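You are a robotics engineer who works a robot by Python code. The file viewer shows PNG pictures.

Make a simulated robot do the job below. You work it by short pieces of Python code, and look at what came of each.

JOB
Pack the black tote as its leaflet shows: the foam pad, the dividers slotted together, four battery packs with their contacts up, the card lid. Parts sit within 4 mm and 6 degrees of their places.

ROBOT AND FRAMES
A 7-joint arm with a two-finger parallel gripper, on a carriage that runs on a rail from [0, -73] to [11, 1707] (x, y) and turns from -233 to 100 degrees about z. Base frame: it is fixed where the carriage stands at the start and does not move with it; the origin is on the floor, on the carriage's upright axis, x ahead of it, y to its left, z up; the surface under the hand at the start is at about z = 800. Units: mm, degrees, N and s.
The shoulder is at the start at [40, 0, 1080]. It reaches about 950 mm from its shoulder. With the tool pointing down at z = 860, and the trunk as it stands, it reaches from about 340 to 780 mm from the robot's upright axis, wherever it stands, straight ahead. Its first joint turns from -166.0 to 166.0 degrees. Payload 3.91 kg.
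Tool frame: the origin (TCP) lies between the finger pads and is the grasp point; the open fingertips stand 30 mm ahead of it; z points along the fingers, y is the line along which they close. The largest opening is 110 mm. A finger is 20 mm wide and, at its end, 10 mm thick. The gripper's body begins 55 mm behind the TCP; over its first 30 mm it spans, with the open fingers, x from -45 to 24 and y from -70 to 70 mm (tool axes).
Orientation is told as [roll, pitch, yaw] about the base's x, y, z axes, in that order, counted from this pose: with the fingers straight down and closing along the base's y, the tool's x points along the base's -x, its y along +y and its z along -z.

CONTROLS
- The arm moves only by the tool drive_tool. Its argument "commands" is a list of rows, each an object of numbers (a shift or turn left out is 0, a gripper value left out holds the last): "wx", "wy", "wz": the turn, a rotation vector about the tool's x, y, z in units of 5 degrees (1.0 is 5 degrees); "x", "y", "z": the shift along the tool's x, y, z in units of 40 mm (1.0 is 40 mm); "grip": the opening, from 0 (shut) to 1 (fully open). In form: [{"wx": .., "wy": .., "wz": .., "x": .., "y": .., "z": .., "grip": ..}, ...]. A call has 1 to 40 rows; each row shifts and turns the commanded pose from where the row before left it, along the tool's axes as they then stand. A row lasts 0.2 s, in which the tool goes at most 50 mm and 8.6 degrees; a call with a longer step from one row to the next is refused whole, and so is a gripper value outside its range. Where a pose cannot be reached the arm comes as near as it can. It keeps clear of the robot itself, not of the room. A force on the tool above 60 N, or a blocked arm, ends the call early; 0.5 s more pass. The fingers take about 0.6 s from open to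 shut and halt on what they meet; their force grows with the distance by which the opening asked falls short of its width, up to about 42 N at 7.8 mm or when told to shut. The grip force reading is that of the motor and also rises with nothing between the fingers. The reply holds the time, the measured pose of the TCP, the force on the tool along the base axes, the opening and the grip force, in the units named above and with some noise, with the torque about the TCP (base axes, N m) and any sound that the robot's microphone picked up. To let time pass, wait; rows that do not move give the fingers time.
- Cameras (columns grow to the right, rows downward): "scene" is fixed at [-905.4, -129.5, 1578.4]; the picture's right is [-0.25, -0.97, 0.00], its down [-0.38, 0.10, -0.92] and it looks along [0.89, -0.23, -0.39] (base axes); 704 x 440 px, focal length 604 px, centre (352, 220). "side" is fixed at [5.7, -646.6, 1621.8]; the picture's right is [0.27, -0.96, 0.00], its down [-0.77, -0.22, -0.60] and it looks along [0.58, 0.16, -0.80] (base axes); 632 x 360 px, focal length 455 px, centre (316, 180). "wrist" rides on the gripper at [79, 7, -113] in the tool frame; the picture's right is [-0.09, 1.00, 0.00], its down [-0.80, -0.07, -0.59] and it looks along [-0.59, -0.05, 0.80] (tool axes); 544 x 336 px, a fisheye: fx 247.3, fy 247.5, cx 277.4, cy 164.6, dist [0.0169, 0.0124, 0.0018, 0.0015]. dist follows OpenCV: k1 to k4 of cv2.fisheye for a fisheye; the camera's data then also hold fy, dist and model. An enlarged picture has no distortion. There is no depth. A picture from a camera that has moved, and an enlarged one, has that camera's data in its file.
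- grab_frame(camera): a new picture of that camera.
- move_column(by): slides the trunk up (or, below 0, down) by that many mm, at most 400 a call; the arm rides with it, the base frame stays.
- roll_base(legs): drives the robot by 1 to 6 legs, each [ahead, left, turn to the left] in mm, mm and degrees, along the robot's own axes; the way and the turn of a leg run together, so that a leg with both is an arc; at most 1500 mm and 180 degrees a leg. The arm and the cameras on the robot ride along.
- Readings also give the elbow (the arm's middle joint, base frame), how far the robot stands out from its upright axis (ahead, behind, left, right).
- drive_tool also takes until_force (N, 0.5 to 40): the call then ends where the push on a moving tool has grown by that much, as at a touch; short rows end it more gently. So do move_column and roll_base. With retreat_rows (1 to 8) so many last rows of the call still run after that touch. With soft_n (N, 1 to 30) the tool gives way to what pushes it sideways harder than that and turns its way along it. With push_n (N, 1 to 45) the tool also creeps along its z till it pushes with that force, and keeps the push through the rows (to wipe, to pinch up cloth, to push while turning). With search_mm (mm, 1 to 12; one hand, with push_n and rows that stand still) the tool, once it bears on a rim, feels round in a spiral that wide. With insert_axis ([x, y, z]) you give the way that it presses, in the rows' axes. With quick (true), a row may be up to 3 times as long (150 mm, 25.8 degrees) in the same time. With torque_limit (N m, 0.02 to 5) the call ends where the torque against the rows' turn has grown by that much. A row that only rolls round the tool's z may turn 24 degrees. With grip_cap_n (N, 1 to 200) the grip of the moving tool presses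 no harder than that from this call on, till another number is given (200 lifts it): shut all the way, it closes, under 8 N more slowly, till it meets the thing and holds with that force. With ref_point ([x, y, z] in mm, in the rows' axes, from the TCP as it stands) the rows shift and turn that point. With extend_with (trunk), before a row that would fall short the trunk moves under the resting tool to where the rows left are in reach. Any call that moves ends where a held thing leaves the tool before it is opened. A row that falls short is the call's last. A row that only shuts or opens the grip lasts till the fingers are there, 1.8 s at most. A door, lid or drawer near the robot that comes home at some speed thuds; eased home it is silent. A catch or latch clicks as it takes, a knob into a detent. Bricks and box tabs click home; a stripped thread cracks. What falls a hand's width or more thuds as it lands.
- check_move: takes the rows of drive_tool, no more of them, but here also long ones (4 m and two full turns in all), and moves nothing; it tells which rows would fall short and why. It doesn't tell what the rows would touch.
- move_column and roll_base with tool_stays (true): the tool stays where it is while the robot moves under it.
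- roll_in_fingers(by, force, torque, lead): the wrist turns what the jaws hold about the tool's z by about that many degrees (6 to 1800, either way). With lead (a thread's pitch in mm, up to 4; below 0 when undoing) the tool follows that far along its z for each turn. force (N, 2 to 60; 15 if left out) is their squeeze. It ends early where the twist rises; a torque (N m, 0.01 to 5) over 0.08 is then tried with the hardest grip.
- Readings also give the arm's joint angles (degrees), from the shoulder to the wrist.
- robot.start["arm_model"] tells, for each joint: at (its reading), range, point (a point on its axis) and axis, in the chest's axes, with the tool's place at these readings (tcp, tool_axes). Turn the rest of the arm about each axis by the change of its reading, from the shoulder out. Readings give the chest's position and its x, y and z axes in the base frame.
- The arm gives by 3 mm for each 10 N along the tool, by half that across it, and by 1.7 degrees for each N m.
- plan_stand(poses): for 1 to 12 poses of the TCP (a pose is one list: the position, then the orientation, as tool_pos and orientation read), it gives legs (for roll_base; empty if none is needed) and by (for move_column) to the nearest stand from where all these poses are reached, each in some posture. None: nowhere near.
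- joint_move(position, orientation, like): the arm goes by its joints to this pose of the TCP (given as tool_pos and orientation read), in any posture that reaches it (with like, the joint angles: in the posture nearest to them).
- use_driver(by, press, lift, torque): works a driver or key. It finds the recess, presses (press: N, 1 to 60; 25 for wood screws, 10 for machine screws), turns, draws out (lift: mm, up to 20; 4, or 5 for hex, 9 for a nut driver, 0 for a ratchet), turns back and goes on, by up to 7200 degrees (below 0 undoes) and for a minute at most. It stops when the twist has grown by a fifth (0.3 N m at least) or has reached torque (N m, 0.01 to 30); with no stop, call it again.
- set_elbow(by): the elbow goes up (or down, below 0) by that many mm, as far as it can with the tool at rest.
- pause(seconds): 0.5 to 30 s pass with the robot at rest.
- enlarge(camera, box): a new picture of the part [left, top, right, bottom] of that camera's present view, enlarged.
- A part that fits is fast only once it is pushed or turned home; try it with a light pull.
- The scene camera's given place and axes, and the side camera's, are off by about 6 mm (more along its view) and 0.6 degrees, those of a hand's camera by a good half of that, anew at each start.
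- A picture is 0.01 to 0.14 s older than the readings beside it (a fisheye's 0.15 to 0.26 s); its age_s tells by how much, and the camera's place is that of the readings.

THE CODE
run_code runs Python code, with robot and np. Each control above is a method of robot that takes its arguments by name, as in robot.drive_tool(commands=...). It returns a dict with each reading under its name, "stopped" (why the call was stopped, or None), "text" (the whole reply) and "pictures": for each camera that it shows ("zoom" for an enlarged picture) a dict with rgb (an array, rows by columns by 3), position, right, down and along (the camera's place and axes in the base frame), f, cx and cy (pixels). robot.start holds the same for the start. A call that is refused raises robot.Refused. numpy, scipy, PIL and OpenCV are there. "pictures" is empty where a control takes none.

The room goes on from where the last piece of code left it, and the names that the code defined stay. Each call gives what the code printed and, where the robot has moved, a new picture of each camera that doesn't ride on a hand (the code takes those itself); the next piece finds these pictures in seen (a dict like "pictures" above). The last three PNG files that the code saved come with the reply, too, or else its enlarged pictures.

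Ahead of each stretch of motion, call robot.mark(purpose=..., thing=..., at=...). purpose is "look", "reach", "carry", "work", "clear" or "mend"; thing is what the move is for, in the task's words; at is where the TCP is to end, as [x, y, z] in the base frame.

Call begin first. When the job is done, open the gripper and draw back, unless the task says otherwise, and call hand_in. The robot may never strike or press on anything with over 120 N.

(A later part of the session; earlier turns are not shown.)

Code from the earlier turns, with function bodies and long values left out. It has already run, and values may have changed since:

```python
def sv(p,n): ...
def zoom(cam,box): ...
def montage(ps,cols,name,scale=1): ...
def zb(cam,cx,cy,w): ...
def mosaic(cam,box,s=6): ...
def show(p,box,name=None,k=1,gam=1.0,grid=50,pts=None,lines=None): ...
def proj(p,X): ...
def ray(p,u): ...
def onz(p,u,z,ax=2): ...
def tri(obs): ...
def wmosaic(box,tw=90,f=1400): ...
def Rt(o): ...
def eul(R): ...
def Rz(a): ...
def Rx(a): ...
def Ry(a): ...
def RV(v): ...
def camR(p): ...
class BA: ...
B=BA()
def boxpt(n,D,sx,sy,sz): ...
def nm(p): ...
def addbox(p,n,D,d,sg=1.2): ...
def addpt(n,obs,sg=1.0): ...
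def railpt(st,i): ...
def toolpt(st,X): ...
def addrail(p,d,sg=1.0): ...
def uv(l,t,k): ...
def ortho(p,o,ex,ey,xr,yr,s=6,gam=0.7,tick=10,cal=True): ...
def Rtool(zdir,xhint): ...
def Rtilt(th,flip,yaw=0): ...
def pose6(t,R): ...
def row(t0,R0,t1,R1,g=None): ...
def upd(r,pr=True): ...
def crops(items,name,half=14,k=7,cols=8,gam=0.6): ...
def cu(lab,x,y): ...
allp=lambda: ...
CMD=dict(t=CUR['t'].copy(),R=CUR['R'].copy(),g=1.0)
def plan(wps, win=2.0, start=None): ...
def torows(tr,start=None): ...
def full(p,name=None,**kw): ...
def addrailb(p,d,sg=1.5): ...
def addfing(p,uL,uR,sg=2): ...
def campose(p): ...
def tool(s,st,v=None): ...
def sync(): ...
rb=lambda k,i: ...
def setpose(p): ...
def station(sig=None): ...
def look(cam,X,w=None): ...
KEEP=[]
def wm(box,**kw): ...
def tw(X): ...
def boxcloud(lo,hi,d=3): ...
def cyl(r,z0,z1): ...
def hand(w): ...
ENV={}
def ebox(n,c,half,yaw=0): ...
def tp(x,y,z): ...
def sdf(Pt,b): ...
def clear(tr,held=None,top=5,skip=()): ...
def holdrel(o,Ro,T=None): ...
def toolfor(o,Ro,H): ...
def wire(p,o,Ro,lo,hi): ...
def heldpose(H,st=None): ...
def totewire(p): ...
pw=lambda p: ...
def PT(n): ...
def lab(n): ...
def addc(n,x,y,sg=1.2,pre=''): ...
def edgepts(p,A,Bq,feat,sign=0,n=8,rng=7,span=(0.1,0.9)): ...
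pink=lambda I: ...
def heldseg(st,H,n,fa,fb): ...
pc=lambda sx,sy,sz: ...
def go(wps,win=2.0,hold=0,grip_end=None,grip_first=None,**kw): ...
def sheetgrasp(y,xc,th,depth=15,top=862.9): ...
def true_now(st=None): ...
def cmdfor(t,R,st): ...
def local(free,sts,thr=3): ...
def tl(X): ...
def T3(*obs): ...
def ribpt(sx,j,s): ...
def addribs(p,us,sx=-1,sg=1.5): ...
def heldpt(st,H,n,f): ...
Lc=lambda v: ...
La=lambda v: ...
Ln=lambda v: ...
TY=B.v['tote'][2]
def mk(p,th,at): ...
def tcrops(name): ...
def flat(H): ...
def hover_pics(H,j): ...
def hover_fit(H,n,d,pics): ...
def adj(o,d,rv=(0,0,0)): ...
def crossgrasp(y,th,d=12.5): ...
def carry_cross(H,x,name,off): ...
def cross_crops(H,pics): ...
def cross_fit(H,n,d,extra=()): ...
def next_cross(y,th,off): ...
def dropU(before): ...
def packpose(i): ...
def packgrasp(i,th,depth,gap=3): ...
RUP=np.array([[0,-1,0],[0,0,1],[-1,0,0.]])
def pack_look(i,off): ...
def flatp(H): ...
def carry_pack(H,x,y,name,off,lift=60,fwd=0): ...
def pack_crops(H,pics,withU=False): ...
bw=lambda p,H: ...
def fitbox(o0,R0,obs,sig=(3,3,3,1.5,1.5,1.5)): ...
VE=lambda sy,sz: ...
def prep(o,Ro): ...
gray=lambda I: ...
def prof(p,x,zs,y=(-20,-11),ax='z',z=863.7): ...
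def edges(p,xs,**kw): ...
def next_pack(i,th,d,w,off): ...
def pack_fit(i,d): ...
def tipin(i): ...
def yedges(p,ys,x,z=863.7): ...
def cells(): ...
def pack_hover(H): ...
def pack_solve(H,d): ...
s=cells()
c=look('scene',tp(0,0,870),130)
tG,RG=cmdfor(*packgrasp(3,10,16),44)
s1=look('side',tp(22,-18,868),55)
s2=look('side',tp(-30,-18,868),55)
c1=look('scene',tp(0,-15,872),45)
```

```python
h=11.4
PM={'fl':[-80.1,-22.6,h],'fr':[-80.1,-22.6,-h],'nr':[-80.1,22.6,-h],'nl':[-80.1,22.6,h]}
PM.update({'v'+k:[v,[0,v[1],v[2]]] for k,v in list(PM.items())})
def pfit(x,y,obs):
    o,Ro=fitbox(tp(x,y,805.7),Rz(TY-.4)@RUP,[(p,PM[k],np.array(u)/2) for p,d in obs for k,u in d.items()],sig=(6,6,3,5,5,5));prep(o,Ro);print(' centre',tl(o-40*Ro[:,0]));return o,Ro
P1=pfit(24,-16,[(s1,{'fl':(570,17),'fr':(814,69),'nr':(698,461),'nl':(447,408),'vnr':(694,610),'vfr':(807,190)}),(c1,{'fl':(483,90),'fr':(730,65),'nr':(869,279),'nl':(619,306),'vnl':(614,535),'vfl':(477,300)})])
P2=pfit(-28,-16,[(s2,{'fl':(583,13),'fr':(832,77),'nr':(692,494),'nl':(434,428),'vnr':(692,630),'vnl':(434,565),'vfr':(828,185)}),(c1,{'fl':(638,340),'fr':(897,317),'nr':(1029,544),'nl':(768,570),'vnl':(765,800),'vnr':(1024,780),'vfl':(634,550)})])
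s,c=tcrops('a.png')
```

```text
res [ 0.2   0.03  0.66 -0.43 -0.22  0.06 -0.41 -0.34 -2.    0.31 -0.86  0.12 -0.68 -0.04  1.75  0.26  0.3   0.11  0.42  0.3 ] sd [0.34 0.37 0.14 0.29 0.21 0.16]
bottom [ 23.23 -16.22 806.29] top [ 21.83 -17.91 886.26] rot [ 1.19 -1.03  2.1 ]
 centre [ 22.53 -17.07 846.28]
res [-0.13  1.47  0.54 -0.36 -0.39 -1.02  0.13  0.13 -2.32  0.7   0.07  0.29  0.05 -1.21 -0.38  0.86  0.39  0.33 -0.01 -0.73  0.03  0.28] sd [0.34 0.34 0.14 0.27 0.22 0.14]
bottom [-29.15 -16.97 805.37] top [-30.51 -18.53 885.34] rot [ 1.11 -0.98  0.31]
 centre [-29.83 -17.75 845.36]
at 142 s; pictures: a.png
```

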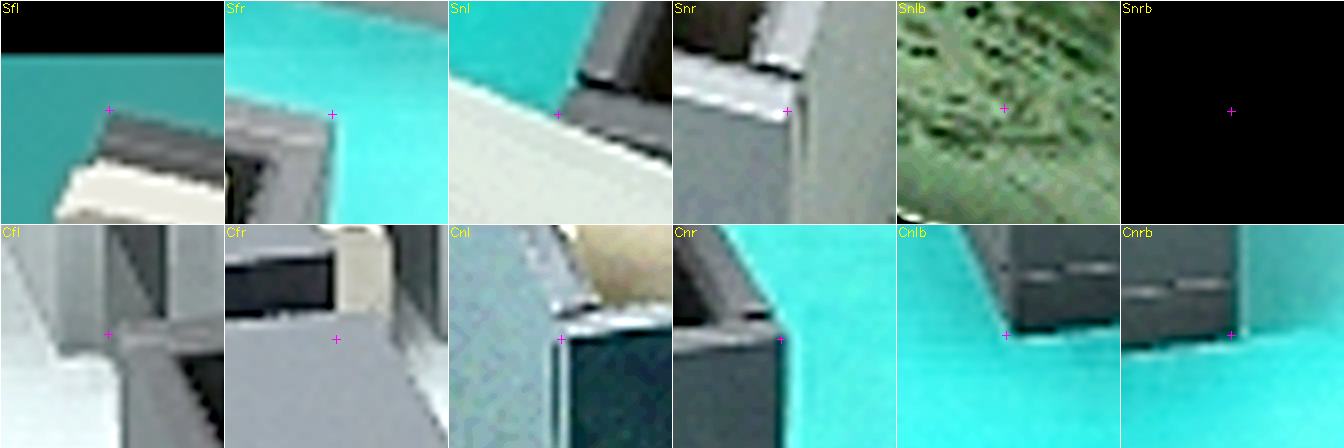

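```python
print({k:B.v[k] for k in('LD','WD','padD','packD','rib')})
r=robot.grab_frame(camera='wrist');from PIL import Image
Image.fromarray(r['pictures']['wrist']['rgb']).resize((1088,672)).save('c.png')
sA=look('side',tp(0,0,858),105);cA=look('scene',tp(0,0,855),62)
full(sA,'a.png',k=2);full(cA,'b.png',k=2)
```

```text
{'LD': array([56.47, 47.97, 66.09, 58.23]), 'WD': array([29.42, 43.27]), 'padD': array([121.92,  87.69]), 'packD': array([80.23, 44.99, 22.12]), 'rib': array([62.98, 29.98,  4.22, 45.02])}
at 142 s; pictures: c.png, a.png, b.png
```

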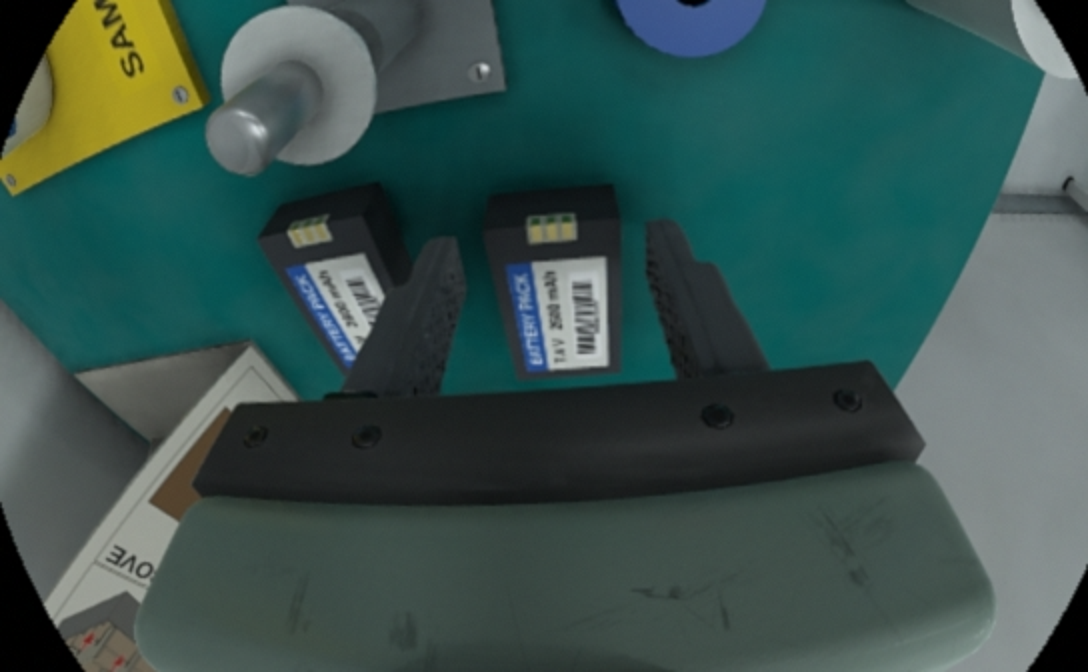

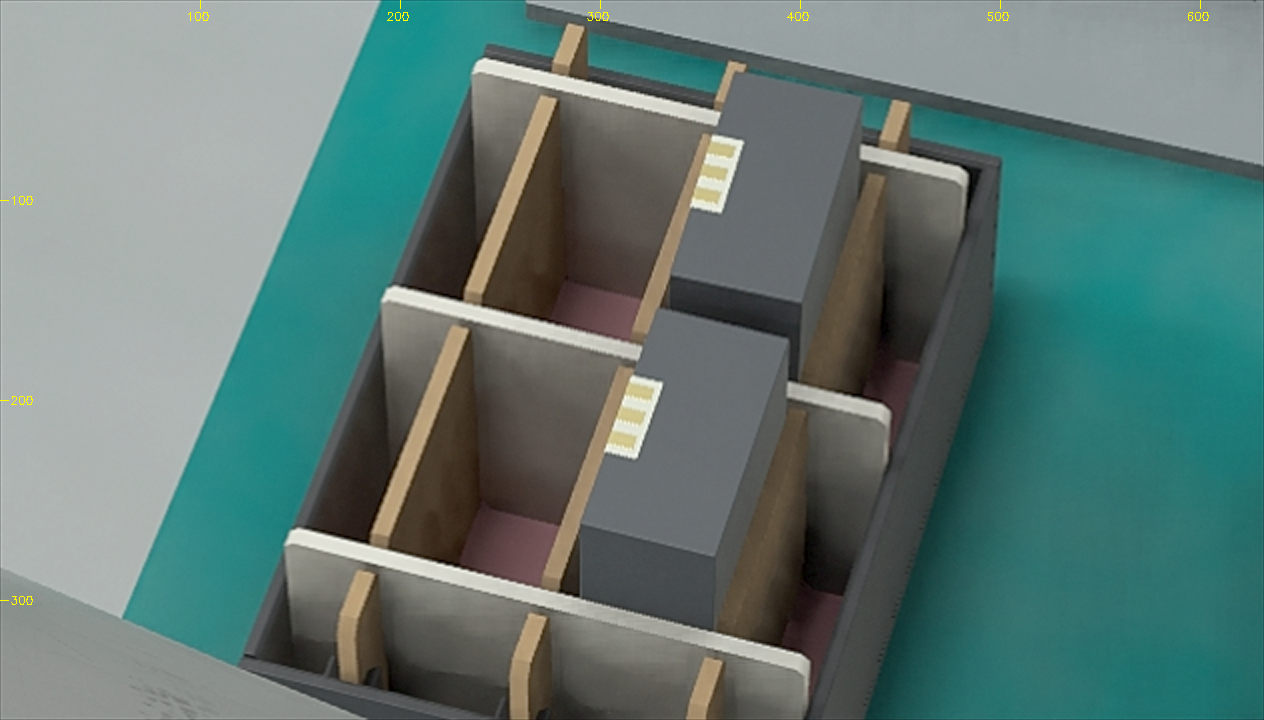

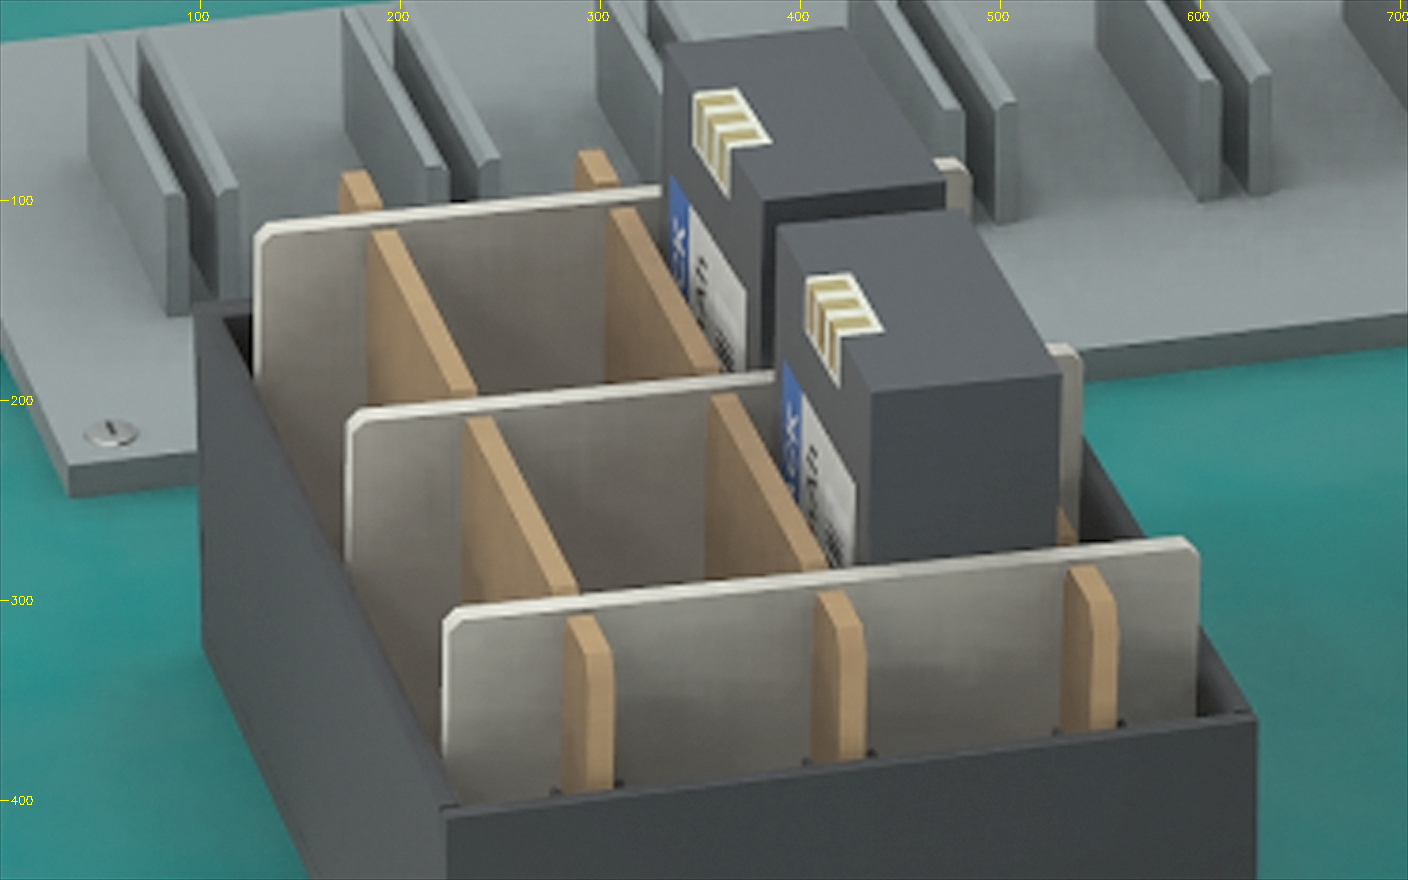

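```python
for n,a,b in [('far L',(483,63),(270,228)),('mid L',(393,291),(361,414)),('near L',(295,534),(459,612)),('far R',(961,170),(955,163)),('mid R',(882,409),(1068,348)),('near R',(800,660),(1185,542)),('Lfront far',(576,25),(353,172)),('Lmid far',(738,63),(590,150)),('tote fl',(487,44),(193,303)),('tote nl',(240,666),(445,818)),
  ('1fl',(737,71),(665,45)),('1fr',(862,97),(845,27)),('1nr',(802,303),(945,182)),('1nl',(671,275),(764,202)),('2fl',(660,308),(778,226)),('2fr',(789,339),(966,209)),('2nr',(716,557),(1062,375)),('2nl',(581,524),(872,393))]:
    print(n,T3((sA,np.array(a)/2),(cA,np.array(b)/2)))
print([(i,p['cam'],p.get('st'),round(p['f'])) for i,p in enumerate(KEEP) if p.get('st') and p['st']>=36 and p['cam']!='wrist'])
```

```text
far L [ 50.76  42.32 865.1    0.12]
mid L [ -1.48  42.41 864.37   0.02]
near L [-54.16  42.58 863.85   0.14]
far R [ 52.46 -44.97 862.68   0.01]
mid R [ -1.26 -44.83 862.3    0.06]
near R [-53.79 -44.73 861.57   0.06]
Lfront far [ 63.71  28.98 865.2    0.03]
Lmid far [ 63.63  -1.11 864.64   0.01]
tote fl [ 69.68  48.21 846.8    0.1 ]
tote nl [-70.71  48.06 846.06   0.1 ]
1fl [ 44.28  -6.23 886.8    0.05]
1fr [ 44.42 -28.7  886.73   0.24]
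1nr [ -0.05 -29.96 885.5    0.08]
1nl [ -0.74  -7.39 885.9    0.  ]
2fl [ -7.8   -7.44 885.88   0.12]
2fr [ -8.29 -30.14 885.79   0.19]
2nr [-52.96 -30.04 884.64   0.  ]
2nl [-53.04  -7.24 885.15   0.04]
[(92, 'side', 36, 2128), (93, 'scene', 36, 3623), (95, 'side', 37, 2209), (96, 'scene', 37, 3628), (97, 'side', 37, 4102), (98, 'scene', 37, 5319), (99, 'side', 38, 2209), (100, 'scene', 38, 3628), (101, 'side', 38, 4102), (102, 'scene', 38, 5319), (103, 'side', 38, 4102), (104, 'scene', 38, 5319), (105, 'side', 39, 2209), (106, 'scene', 39, 3628), (108, 'side', 40, 2728), (109, 'scene', 40, 3623), (111, 'side', 41, 2726), (112, 'scene', 41, 3628), (113, 'side', 41, 2499), (114, 'side', 42, 2128), (115, 'scene', 42, 3623), (117, 'side', 42, 3589), (118, 'scene', 42, 6079), (119, 'side', 42, 3589), (120, 'side', 43, 2209), (121, 'scene', 43, 3628), (124, 'side', 44, 2728), (125, 'scene', 44, 3628), (126, 'side', 44, 2499), (127, 'side', 44, 2499), (128, 'scene', 44, 3273), (129, 'side', 44, 5212), (130, 'side', 44, 5212), (131, 'scene', 44, 9456), (132, 'side', 44, 2299), (133, 'scene', 44, 3623), (134, 'side', 44, 2737), (135, 'scene', 44, 6854)]
at 142 s; pictures: none, as the robot has not moved
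```

```python
pts={'fL':(51,42.3,864.5),'nL':(-54.2,42.6,863.8),'fR':(52.4,-45,863),'nR':(-53.8,-44.7,862.5),'1fl':(44.3,-6.2,886.5),'1fr':(44.4,-28.7,886.5)}
it=[]
for i in (93,106,115,121,133):
    for n,X in pts.items(): it.append(('%d%s'%(i,n),KEEP[i],tp(*X)))
crops(it,'a.png',half=14,k=7,cols=6)
it=[]
for i in (92,105,114,120,132):
    for n,X in pts.items(): it.append(('%d%s'%(i,n),KEEP[i],tp(*X)))
crops(it,'b.png',half=14,k=7,cols=6)
```

```text
at 142 s; pictures: a.png, b.png
```

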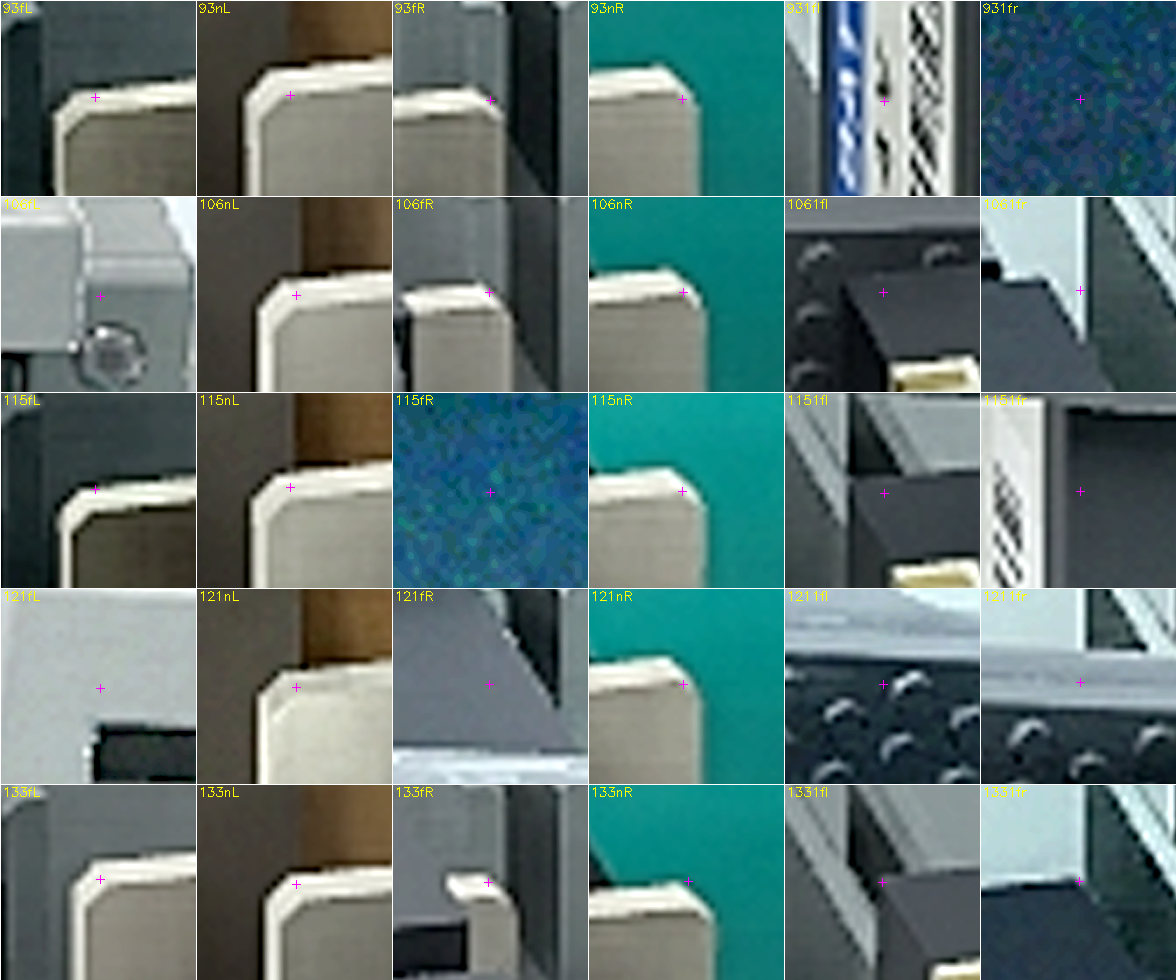

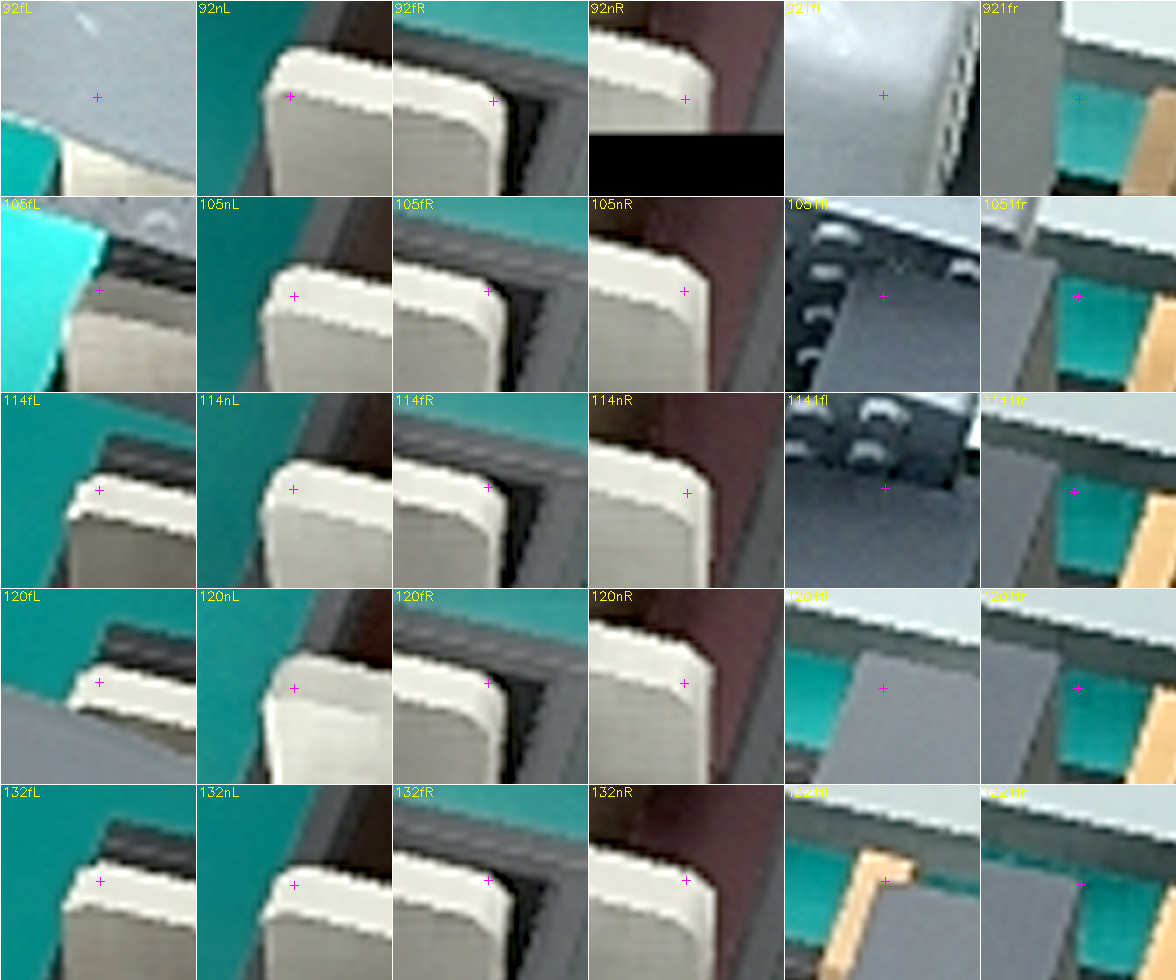

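```python
tG,RG=cmdfor(*packgrasp(3,10,16),44)
mk('reach','battery pack',tG)
r=go([(tG,RG,60,7)],win=1.5,hold=2,until_force=6)
pack_look(3,B.v['st44'][:3].copy())
```

```text
t 143.5 pos [318.9, -606.7, 833.3] ori [-0.1, -10.0, -1.6] F [1.0, 0.4, -0.2] M [-0.01, -0.02, -0.04] w 58.3 gf 0.0 q [25.9, 50.0, 5.2, 92.3, 8.8, 33.3, -69.3] stop None {'mean force': [-0.26, 0.3, -0.18], "joints allow a turn about the tool's z of": [280.0, -150.0]}
  rows 7 at [ 318.81 -606.16  833.16] meas-cmd [-0.44 -1.44  0.6  -0.18 -0.   -0.34]
45
at 144 s; pictures: scene, side, b.png, a.png
```

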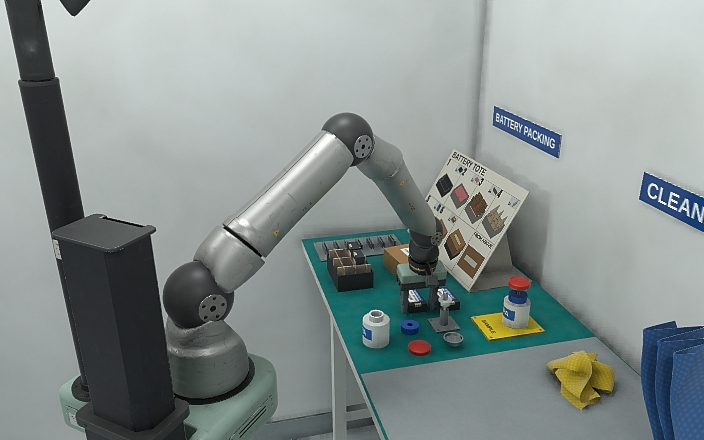

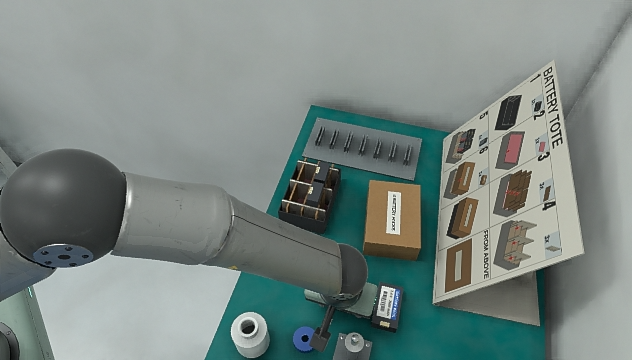

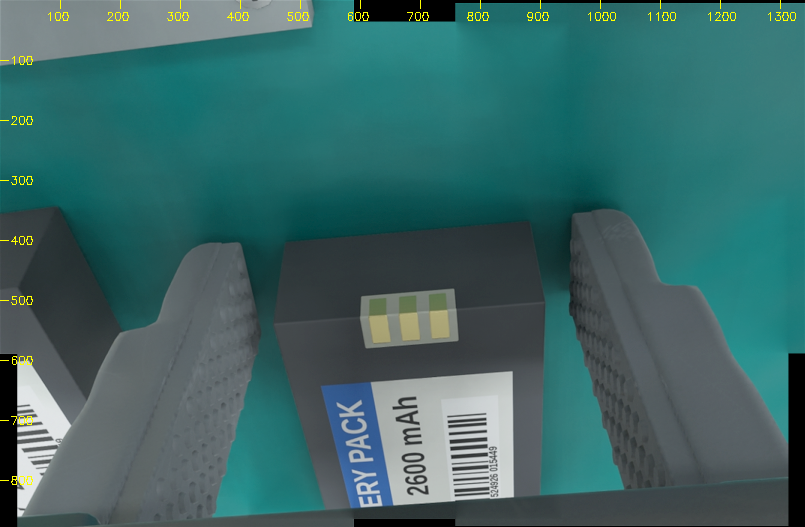

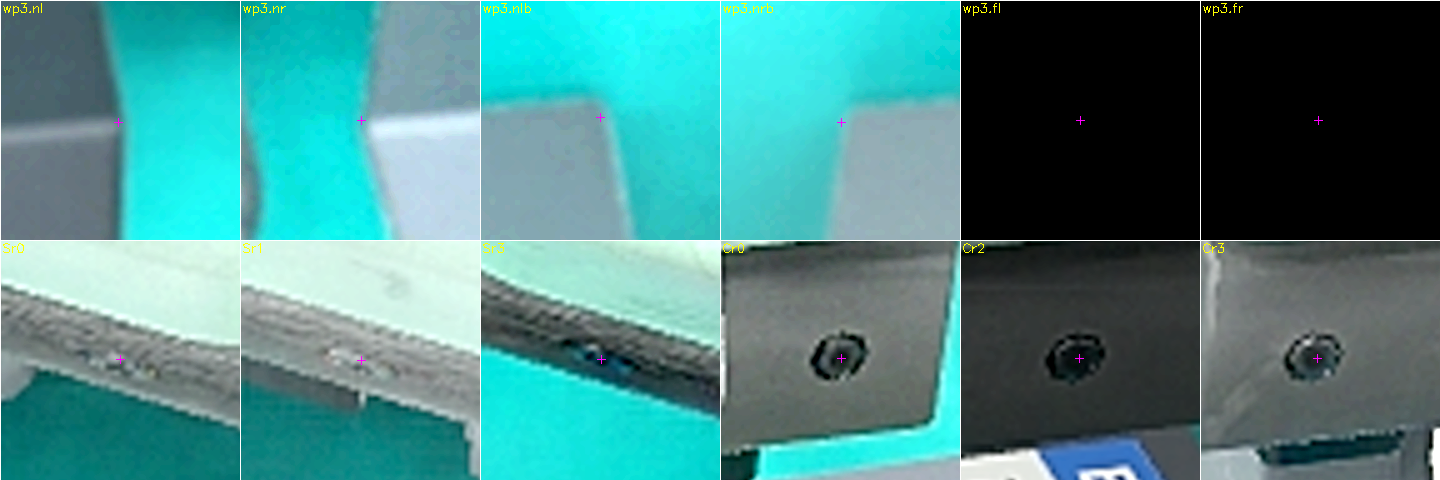

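```python
pack_fit(3,{'nl':(124,123),'nr':(366,126),'nlb':(604,96),'nrb':(850,106),'Sr0':(118,364),'Sr1':(358,363),'Sr3':(598,360),'Cr0':(838,356),'Cr2':(1076,357),'Cr3':(1313,357)})
tipin(3)
mk('reach','battery pack',CMD['t'])
r=go([],grip_end=0)
H=flatp(holdrel(*packpose(3),true_now(45)));print(H)
assert 42<r['opening']<47 if 'opening' in r else True
pics=carry_pack(H,25.2,14.4,'p3',np.array([2.2,1.0,0.2]),lift=70)
pack_hover(H)
```

```text
cost 5.073406686399967 n 26
st45 [ 1.45 -0.7   0.46 -0.12 -0.16 -0.18] +- [0.21 0.08 0.27 0.1  0.11 0.15]
tip corner in pack [-3.62 -0.09  3.12]
tip corner in pack [16.07 -0.09  6.62]
t 144.5 pos [319.0, -606.7, 833.4] ori [0.3, -10.2, -1.4] F [0.1, 0.6, -0.2] M [0.0, 0.0, 0.0] w 44.4 gf 41.9 q [26.2, 50.1, 5.6, 91.9, 8.8, 33.9, -69.7] stop None {'mean force': [-0.1, 0.09, 0.2], "joints allow a turn about the tool's z of": [280.0, -150.0]}
  rows 1 at [ 319.29 -606.21  833.41] meas-cmd [ 0.03 -1.49  0.85  0.24 -0.23  0.07]
(array([-73.72,   0.  ,  36.77]), array([[-0.98,  0.  , -0.18],
       [ 0.  ,  1.  ,  0.  ],
       [ 0.18,  0.  , -0.98]]))
[(('held', 'B2'), -11.2), (('held', 'TL3'), 0.9), (('held', 'B1'), 1.6), (('held', 'TW3'), 3.1), (('held', 'TW1'), 6.8)] every row is in reach
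Traceback (most recent call last):
  File "code101", line 7, in <module>
    pics=carry_pack(H,25.2,14.4,'p3',np.array([2.2,1.0,0.2]),lift=70)
  File "code76", line 15, in carry_pack
    assert cl[0][1]>3 and 'every' in txt
           ^^^^^^^^^^^^^^^^^^^^^^^^^^^^^
AssertionError
at 145 s; pictures: scene, side
```

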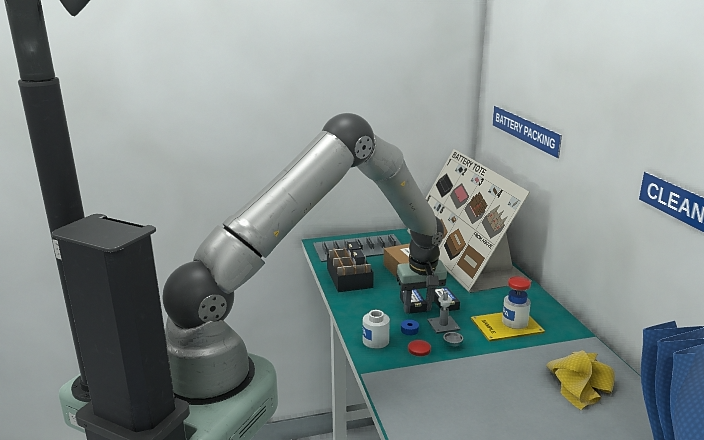

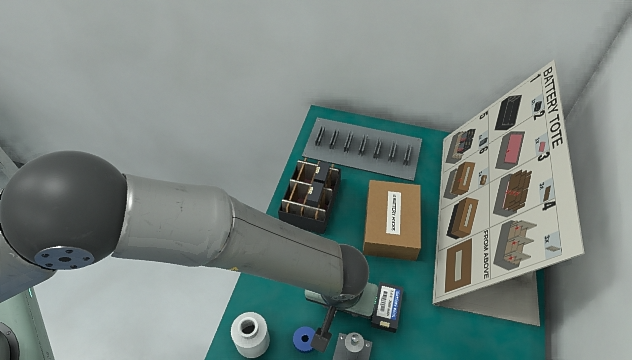

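```python
ebox('B1',tp(22.4,-17.5,846),[23,12,40.5],TY);ebox('B2',tp(-30,-18,845.6),[23,12,40.5],TY)
off=np.array([2.2,1.0,0.2])
tE,RE=toolfor(tp(25.2,14.4,805.7),Rz(TY-0.4)@RUP,H);tE=tE-off;t0=CMD['t'].copy();print(t0,tE)
lc=boxcloud([-80,-22.5,-11.1],[0,22.5,11.1])@H[1].T+H[0]
for lift,top in((70,115),(100,110),(110,115),(130,110),(130,120)):
    wps=[(t0+[0,0,lift],None,None,22),(tE+[0,0,top],RE,None,35,7.5),(tE+[0,0,66],RE,None,16)]
    tr=plan(wps);print(lift,top,len(tr),clear(tr[2:-4],(lc,45)),clear(tr[-4:],(lc,45))[:3])
print(clear([(tE+off,RE,.41)]),clear([(tE+off,RE,.5)]))
```

```text
[ 319.25 -604.72  832.56] [ 563.6  -448.89  884.52]
70 115 24 [(('held', 'B2'), -6.4), (('held', 'TL3'), 6.3), (('held', 'B1'), 10.2), (('held', 'TW3'), 11.2), (('held', 'TL2'), 16.5)] [(('held', 'B1'), 7.6), (('held', 'TW1'), 7.8), (('held', 'TL2'), 7.8)]
100 110 26 [(('held', 'B2'), -0.9), (('held', 'B1'), 13.9), (('held', 'TL3'), 18.1), (('held', 'TW3'), 19.9), (('held', 'TL2'), 23.3)] [(('held', 'B1'), 7.6), (('held', 'TW1'), 7.8), (('held', 'TL2'), 7.8)]
110 115 26 [(('held', 'B2'), 5.2), (('held', 'B1'), 19.9), (('held', 'TL3'), 25.2), (('held', 'TW3'), 26.7), (('held', 'TL2'), 29.4)] [(('held', 'B1'), 7.6), (('held', 'TW1'), 7.8), (('held', 'TL2'), 7.8)]
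130 110 27 [(('held', 'B2'), 9.3), (('held', 'B1'), 20.1), (('held', 'TW3'), 31.0), (('held', 'TL3'), 32.2), (('held', 'TL2'), 33.0)] [(('held', 'B1'), 7.6), (('held', 'TW1'), 7.8), (('held', 'TL2'), 7.8)]
130 120 28 [(('held', 'B2'), 15.6), (('held', 'B1'), 27.9), (('fm', 'p4'), 36.6), (('held', 'TW3'), 37.2), (('held', 'TL3'), 37.3)] [(('held', 'B1'), 7.6), (('held', 'TW1'), 7.8), (('held', 'TL2'), 7.8)]
[(('fp', 'TW1'), 5.9), (('fm', 'TW2'), 5.9), (('fm', 'TL1'), 9.0), (('fp', 'TL1'), 9.0), (('fm', 'TL2'), 10.1)] [(('fm', 'TW2'), 5.9), (('fp', 'TW1'), 5.9), (('fm', 'TL1'), 9.0), (('fp', 'TL1'), 9.0), (('fm', 'TL2'), 10.1)]
at 145 s; pictures: none, as the robot has not moved
```

```python
def carry_pack(H,x,y,name,off,lift=130,top=120,fwd=0):
    tE,RE=toolfor(tp(x,y,805.7),Rz(TY-0.4)@RUP,H);tE=tE-off
    mk('carry','battery pack',tE)
    t0=CMD['t'].copy();ENV.pop(name,None)
    wps=[(t0+[fwd,0,lift],None,None,24),(tE+[0,0,top],RE,None,35,7.5),(tE+[0,0,66],RE,None,16)]
    lc=boxcloud([-80,-22.5,-11.1],[0,22.5,11.1])@H[1].T+H[0];tr=plan(wps);cl=clear(tr[2:],(lc,45));txt=robot.check_move(commands=torows(tr+[(tE,RE,0)]))['text'];print(cl,txt)
    assert cl[0][1]>3 and 'every' in txt
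    r=go(wps,hold=2);k=station([2,2,2,.35,.35,.35]);print(k);B.v['st%d'%k][:3]=off
    s=look('side',tp(x/2,0,885),135);c=look('scene',tp(0,0,890));w=wm([130,0,420,198],f=1100)
    montage([full(p,k=2) for p in(s,c)],1,'c.png');full(w,'b.png',k=.7);return s,c,w
pics=carry_pack(H,25.0,14.3,'p3',np.array([2.2,1.0,0.2]))
pack_hover(H)
```

```text
[(('held', 'B1'), 7.5), (('held', 'TW1'), 7.8), (('held', 'TL2'), 7.8), (('held', 'TL1'), 8.9), (('held', 'TW2'), 9.5)] every row is in reach
t 150.4 pos [563.0, -451.4, 951.6] ori [-1.4, 79.8, 88.0] F [-0.3, -0.7, -1.1] M [0.03, 0.01, -0.02] w 44.4 gf 42.1 q [-48.1, 60.0, -32.5, 93.1, -77.8, 52.4, -33.6] stop None {'mean force': [0.41, 0.02, -1.5], "joints allow a turn about the tool's z of": [290.0, -140.0]}
  rows 29 at [ 562.68 -450.86  951.79] meas-cmd [-0.72 -1.87  1.27  0.17 -0.23 -0.02]
46
at 150 s; pictures: scene, side, c.png, b.png, a.png
```

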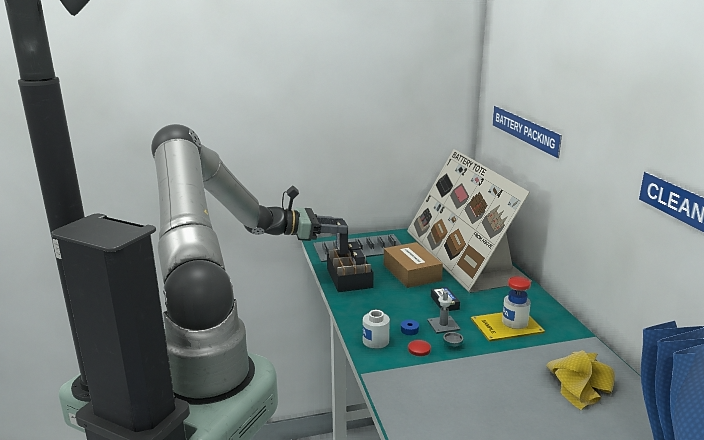

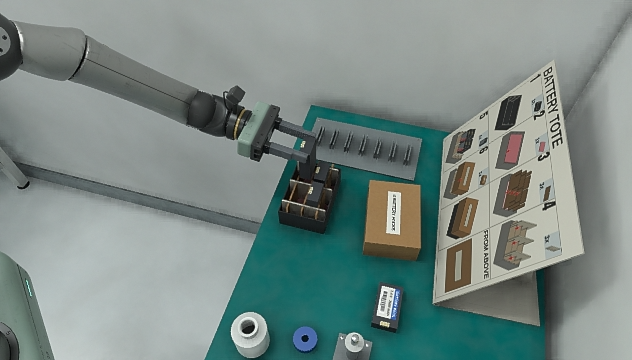

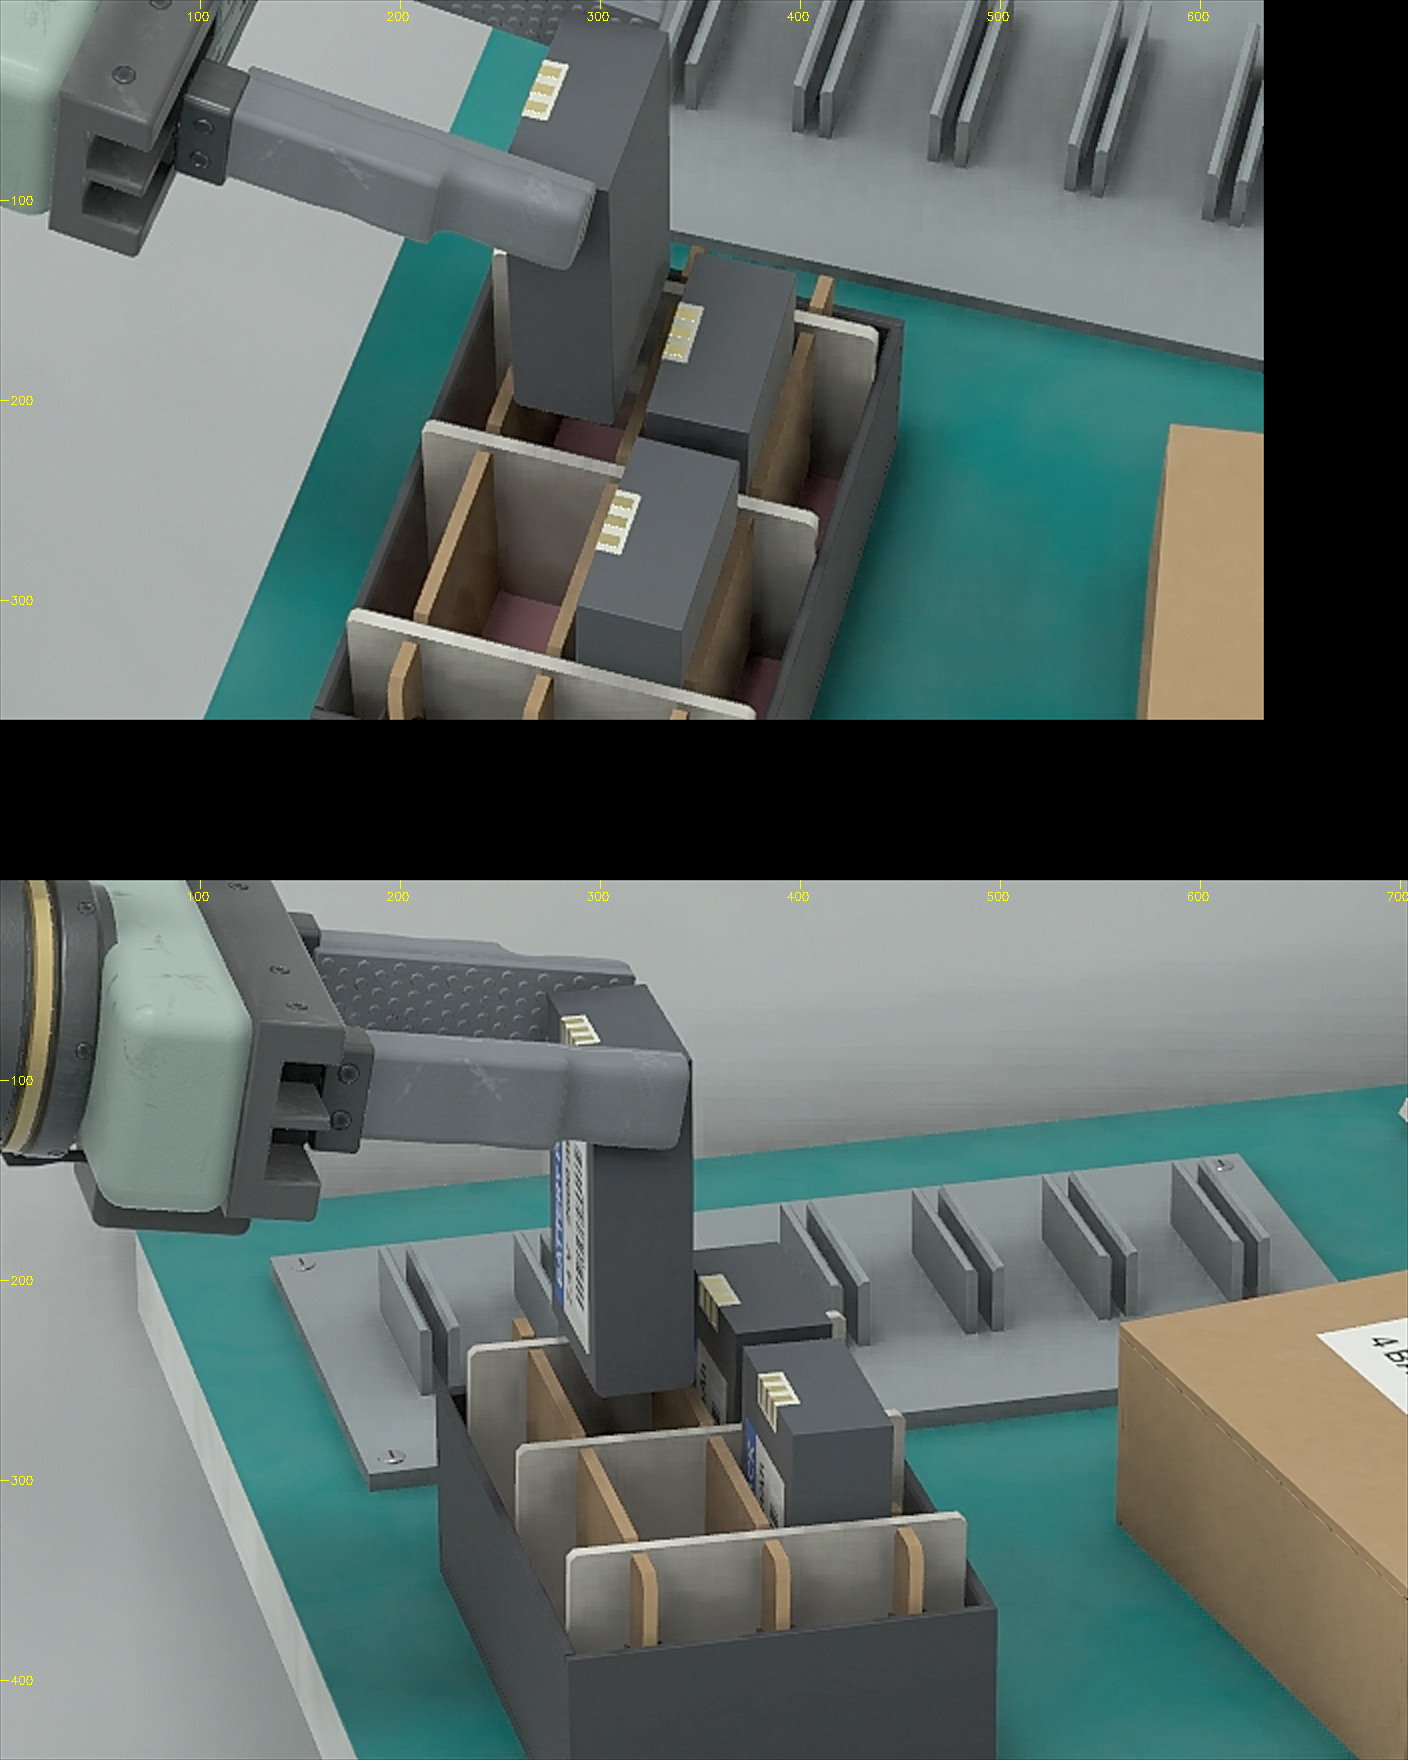

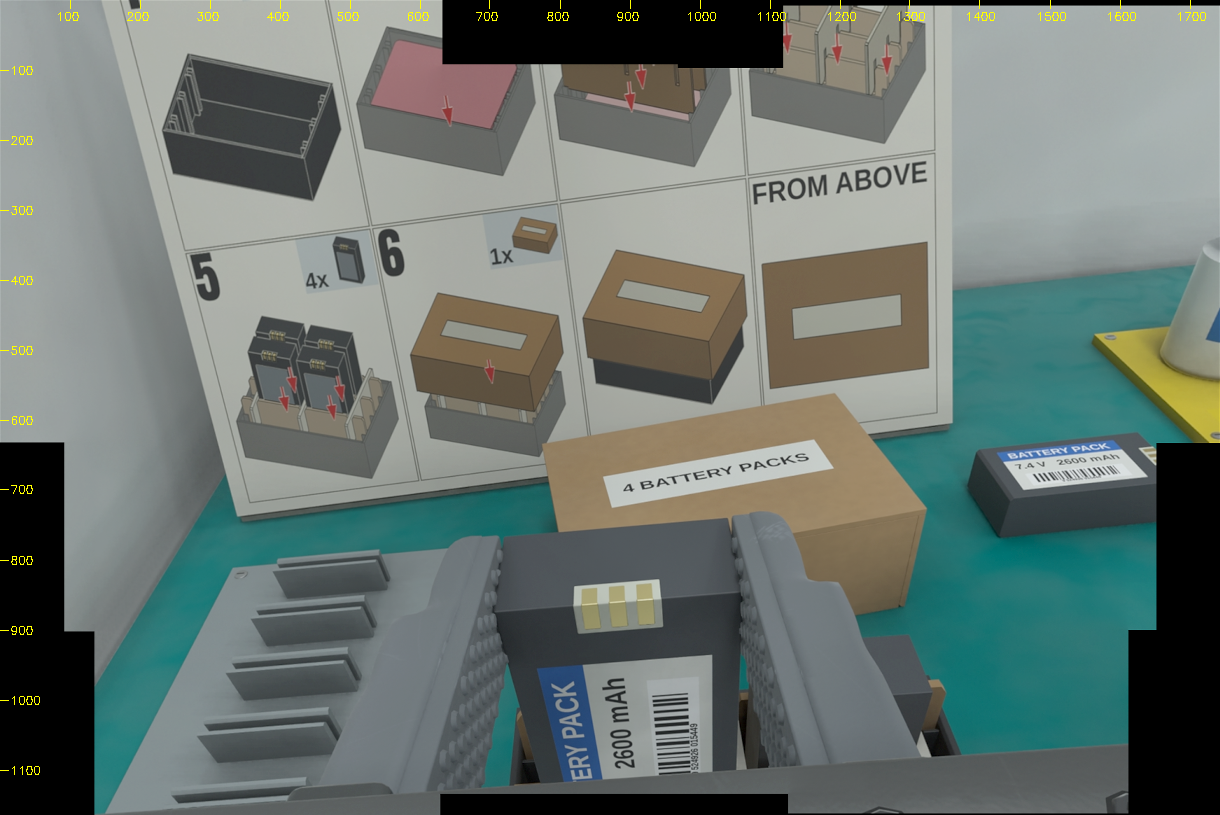

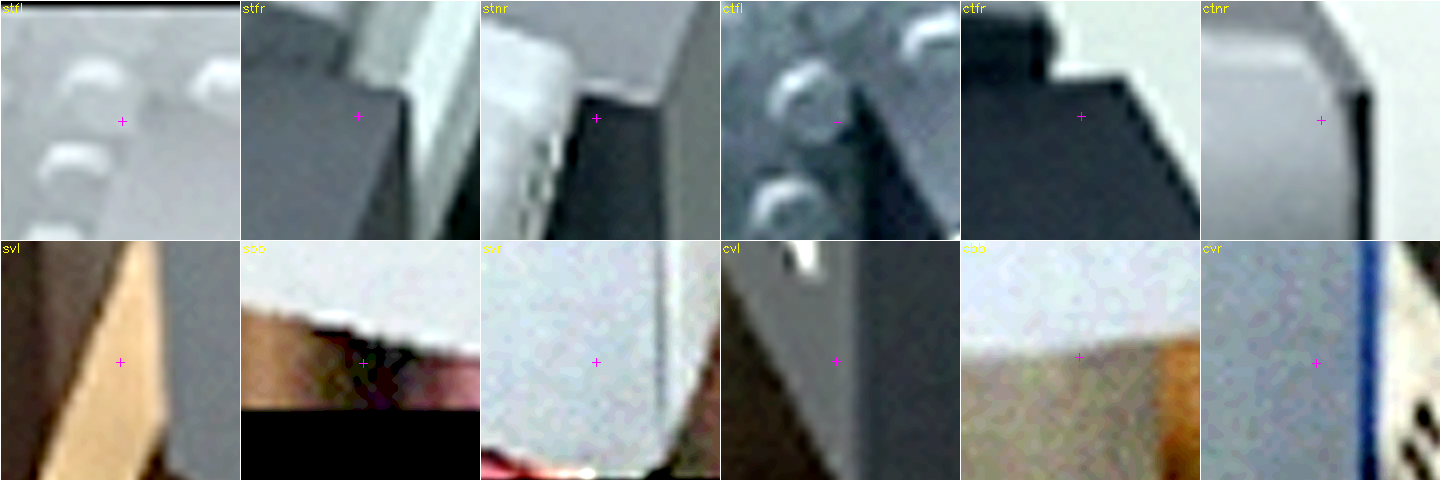

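```python
o,Ro=pack_solve(H,{'stfr':(407,92),'stnr':(661,106),'ctfl':(858,88),'ctfr':(1124,75),'ctnr':(1371,90),'svl':(163,360),'sbb':(363,332),'svr':(663,360),'cvl':(860,360),'cbb':(1080,347),'cvr':(1362,360)})
```

```text
res [ 0.83 -0.02 -0.36 -0.06  0.04  0.3  -0.31  0.72 -0.01  0.23  0.23  0.2   0.53 -0.59  2.19 -0.24] sd [0.32 0.21 0.25 0.18 0.23 0.3 ]
bottom [ 25.94  12.88 872.5 ] top [ 25.53  12.93 952.49] rot [-0.04 -0.29  0.31]
at 150 s; pictures: none, as the robot has not moved
```

```python
t1,R1=adj(o,[-0.95,1.35,-3],[0.04,0.15,-0.2])
tE=t1+[0.6,0.4,-63.6]
mk('carry','battery pack',tE)
r=go([(t1,R1,None,2.5),(t1+[0.3,0.2,-57],None,None,5),(tE,None,None,2.5)],win=1.5,hold=2,until_force=6)
k=station([2,2,2,.35,.35,.35])
s=look('side',tp(0,0,865),105);c=look('scene',tp(0,0,865),62)
full(s,'a.png',k=2);full(c,'b.png',k=2)
```

```text
t 154.4 pos [562.3, -447.5, 885.5] ori [1.1, 80.0, 90.2] F [0.9, -0.6, 2.8] M [-0.01, 0.04, 0.01] w 44.4 gf 42.3 q [-47.2, 68.0, -30.7, 89.5, -76.9, 53.2, -29.3] stop None {'mean force': [0.58, 0.03, 3.13], "joints allow a turn about the tool's z of": [280.0, -140.0]}
  rows 19 at [ 561.94 -447.56  885.05] meas-cmd [-1.4  -0.27  1.11 -0.03  0.18 -0.07]
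at 154 s; pictures: scene, side, a.png, b.png
```

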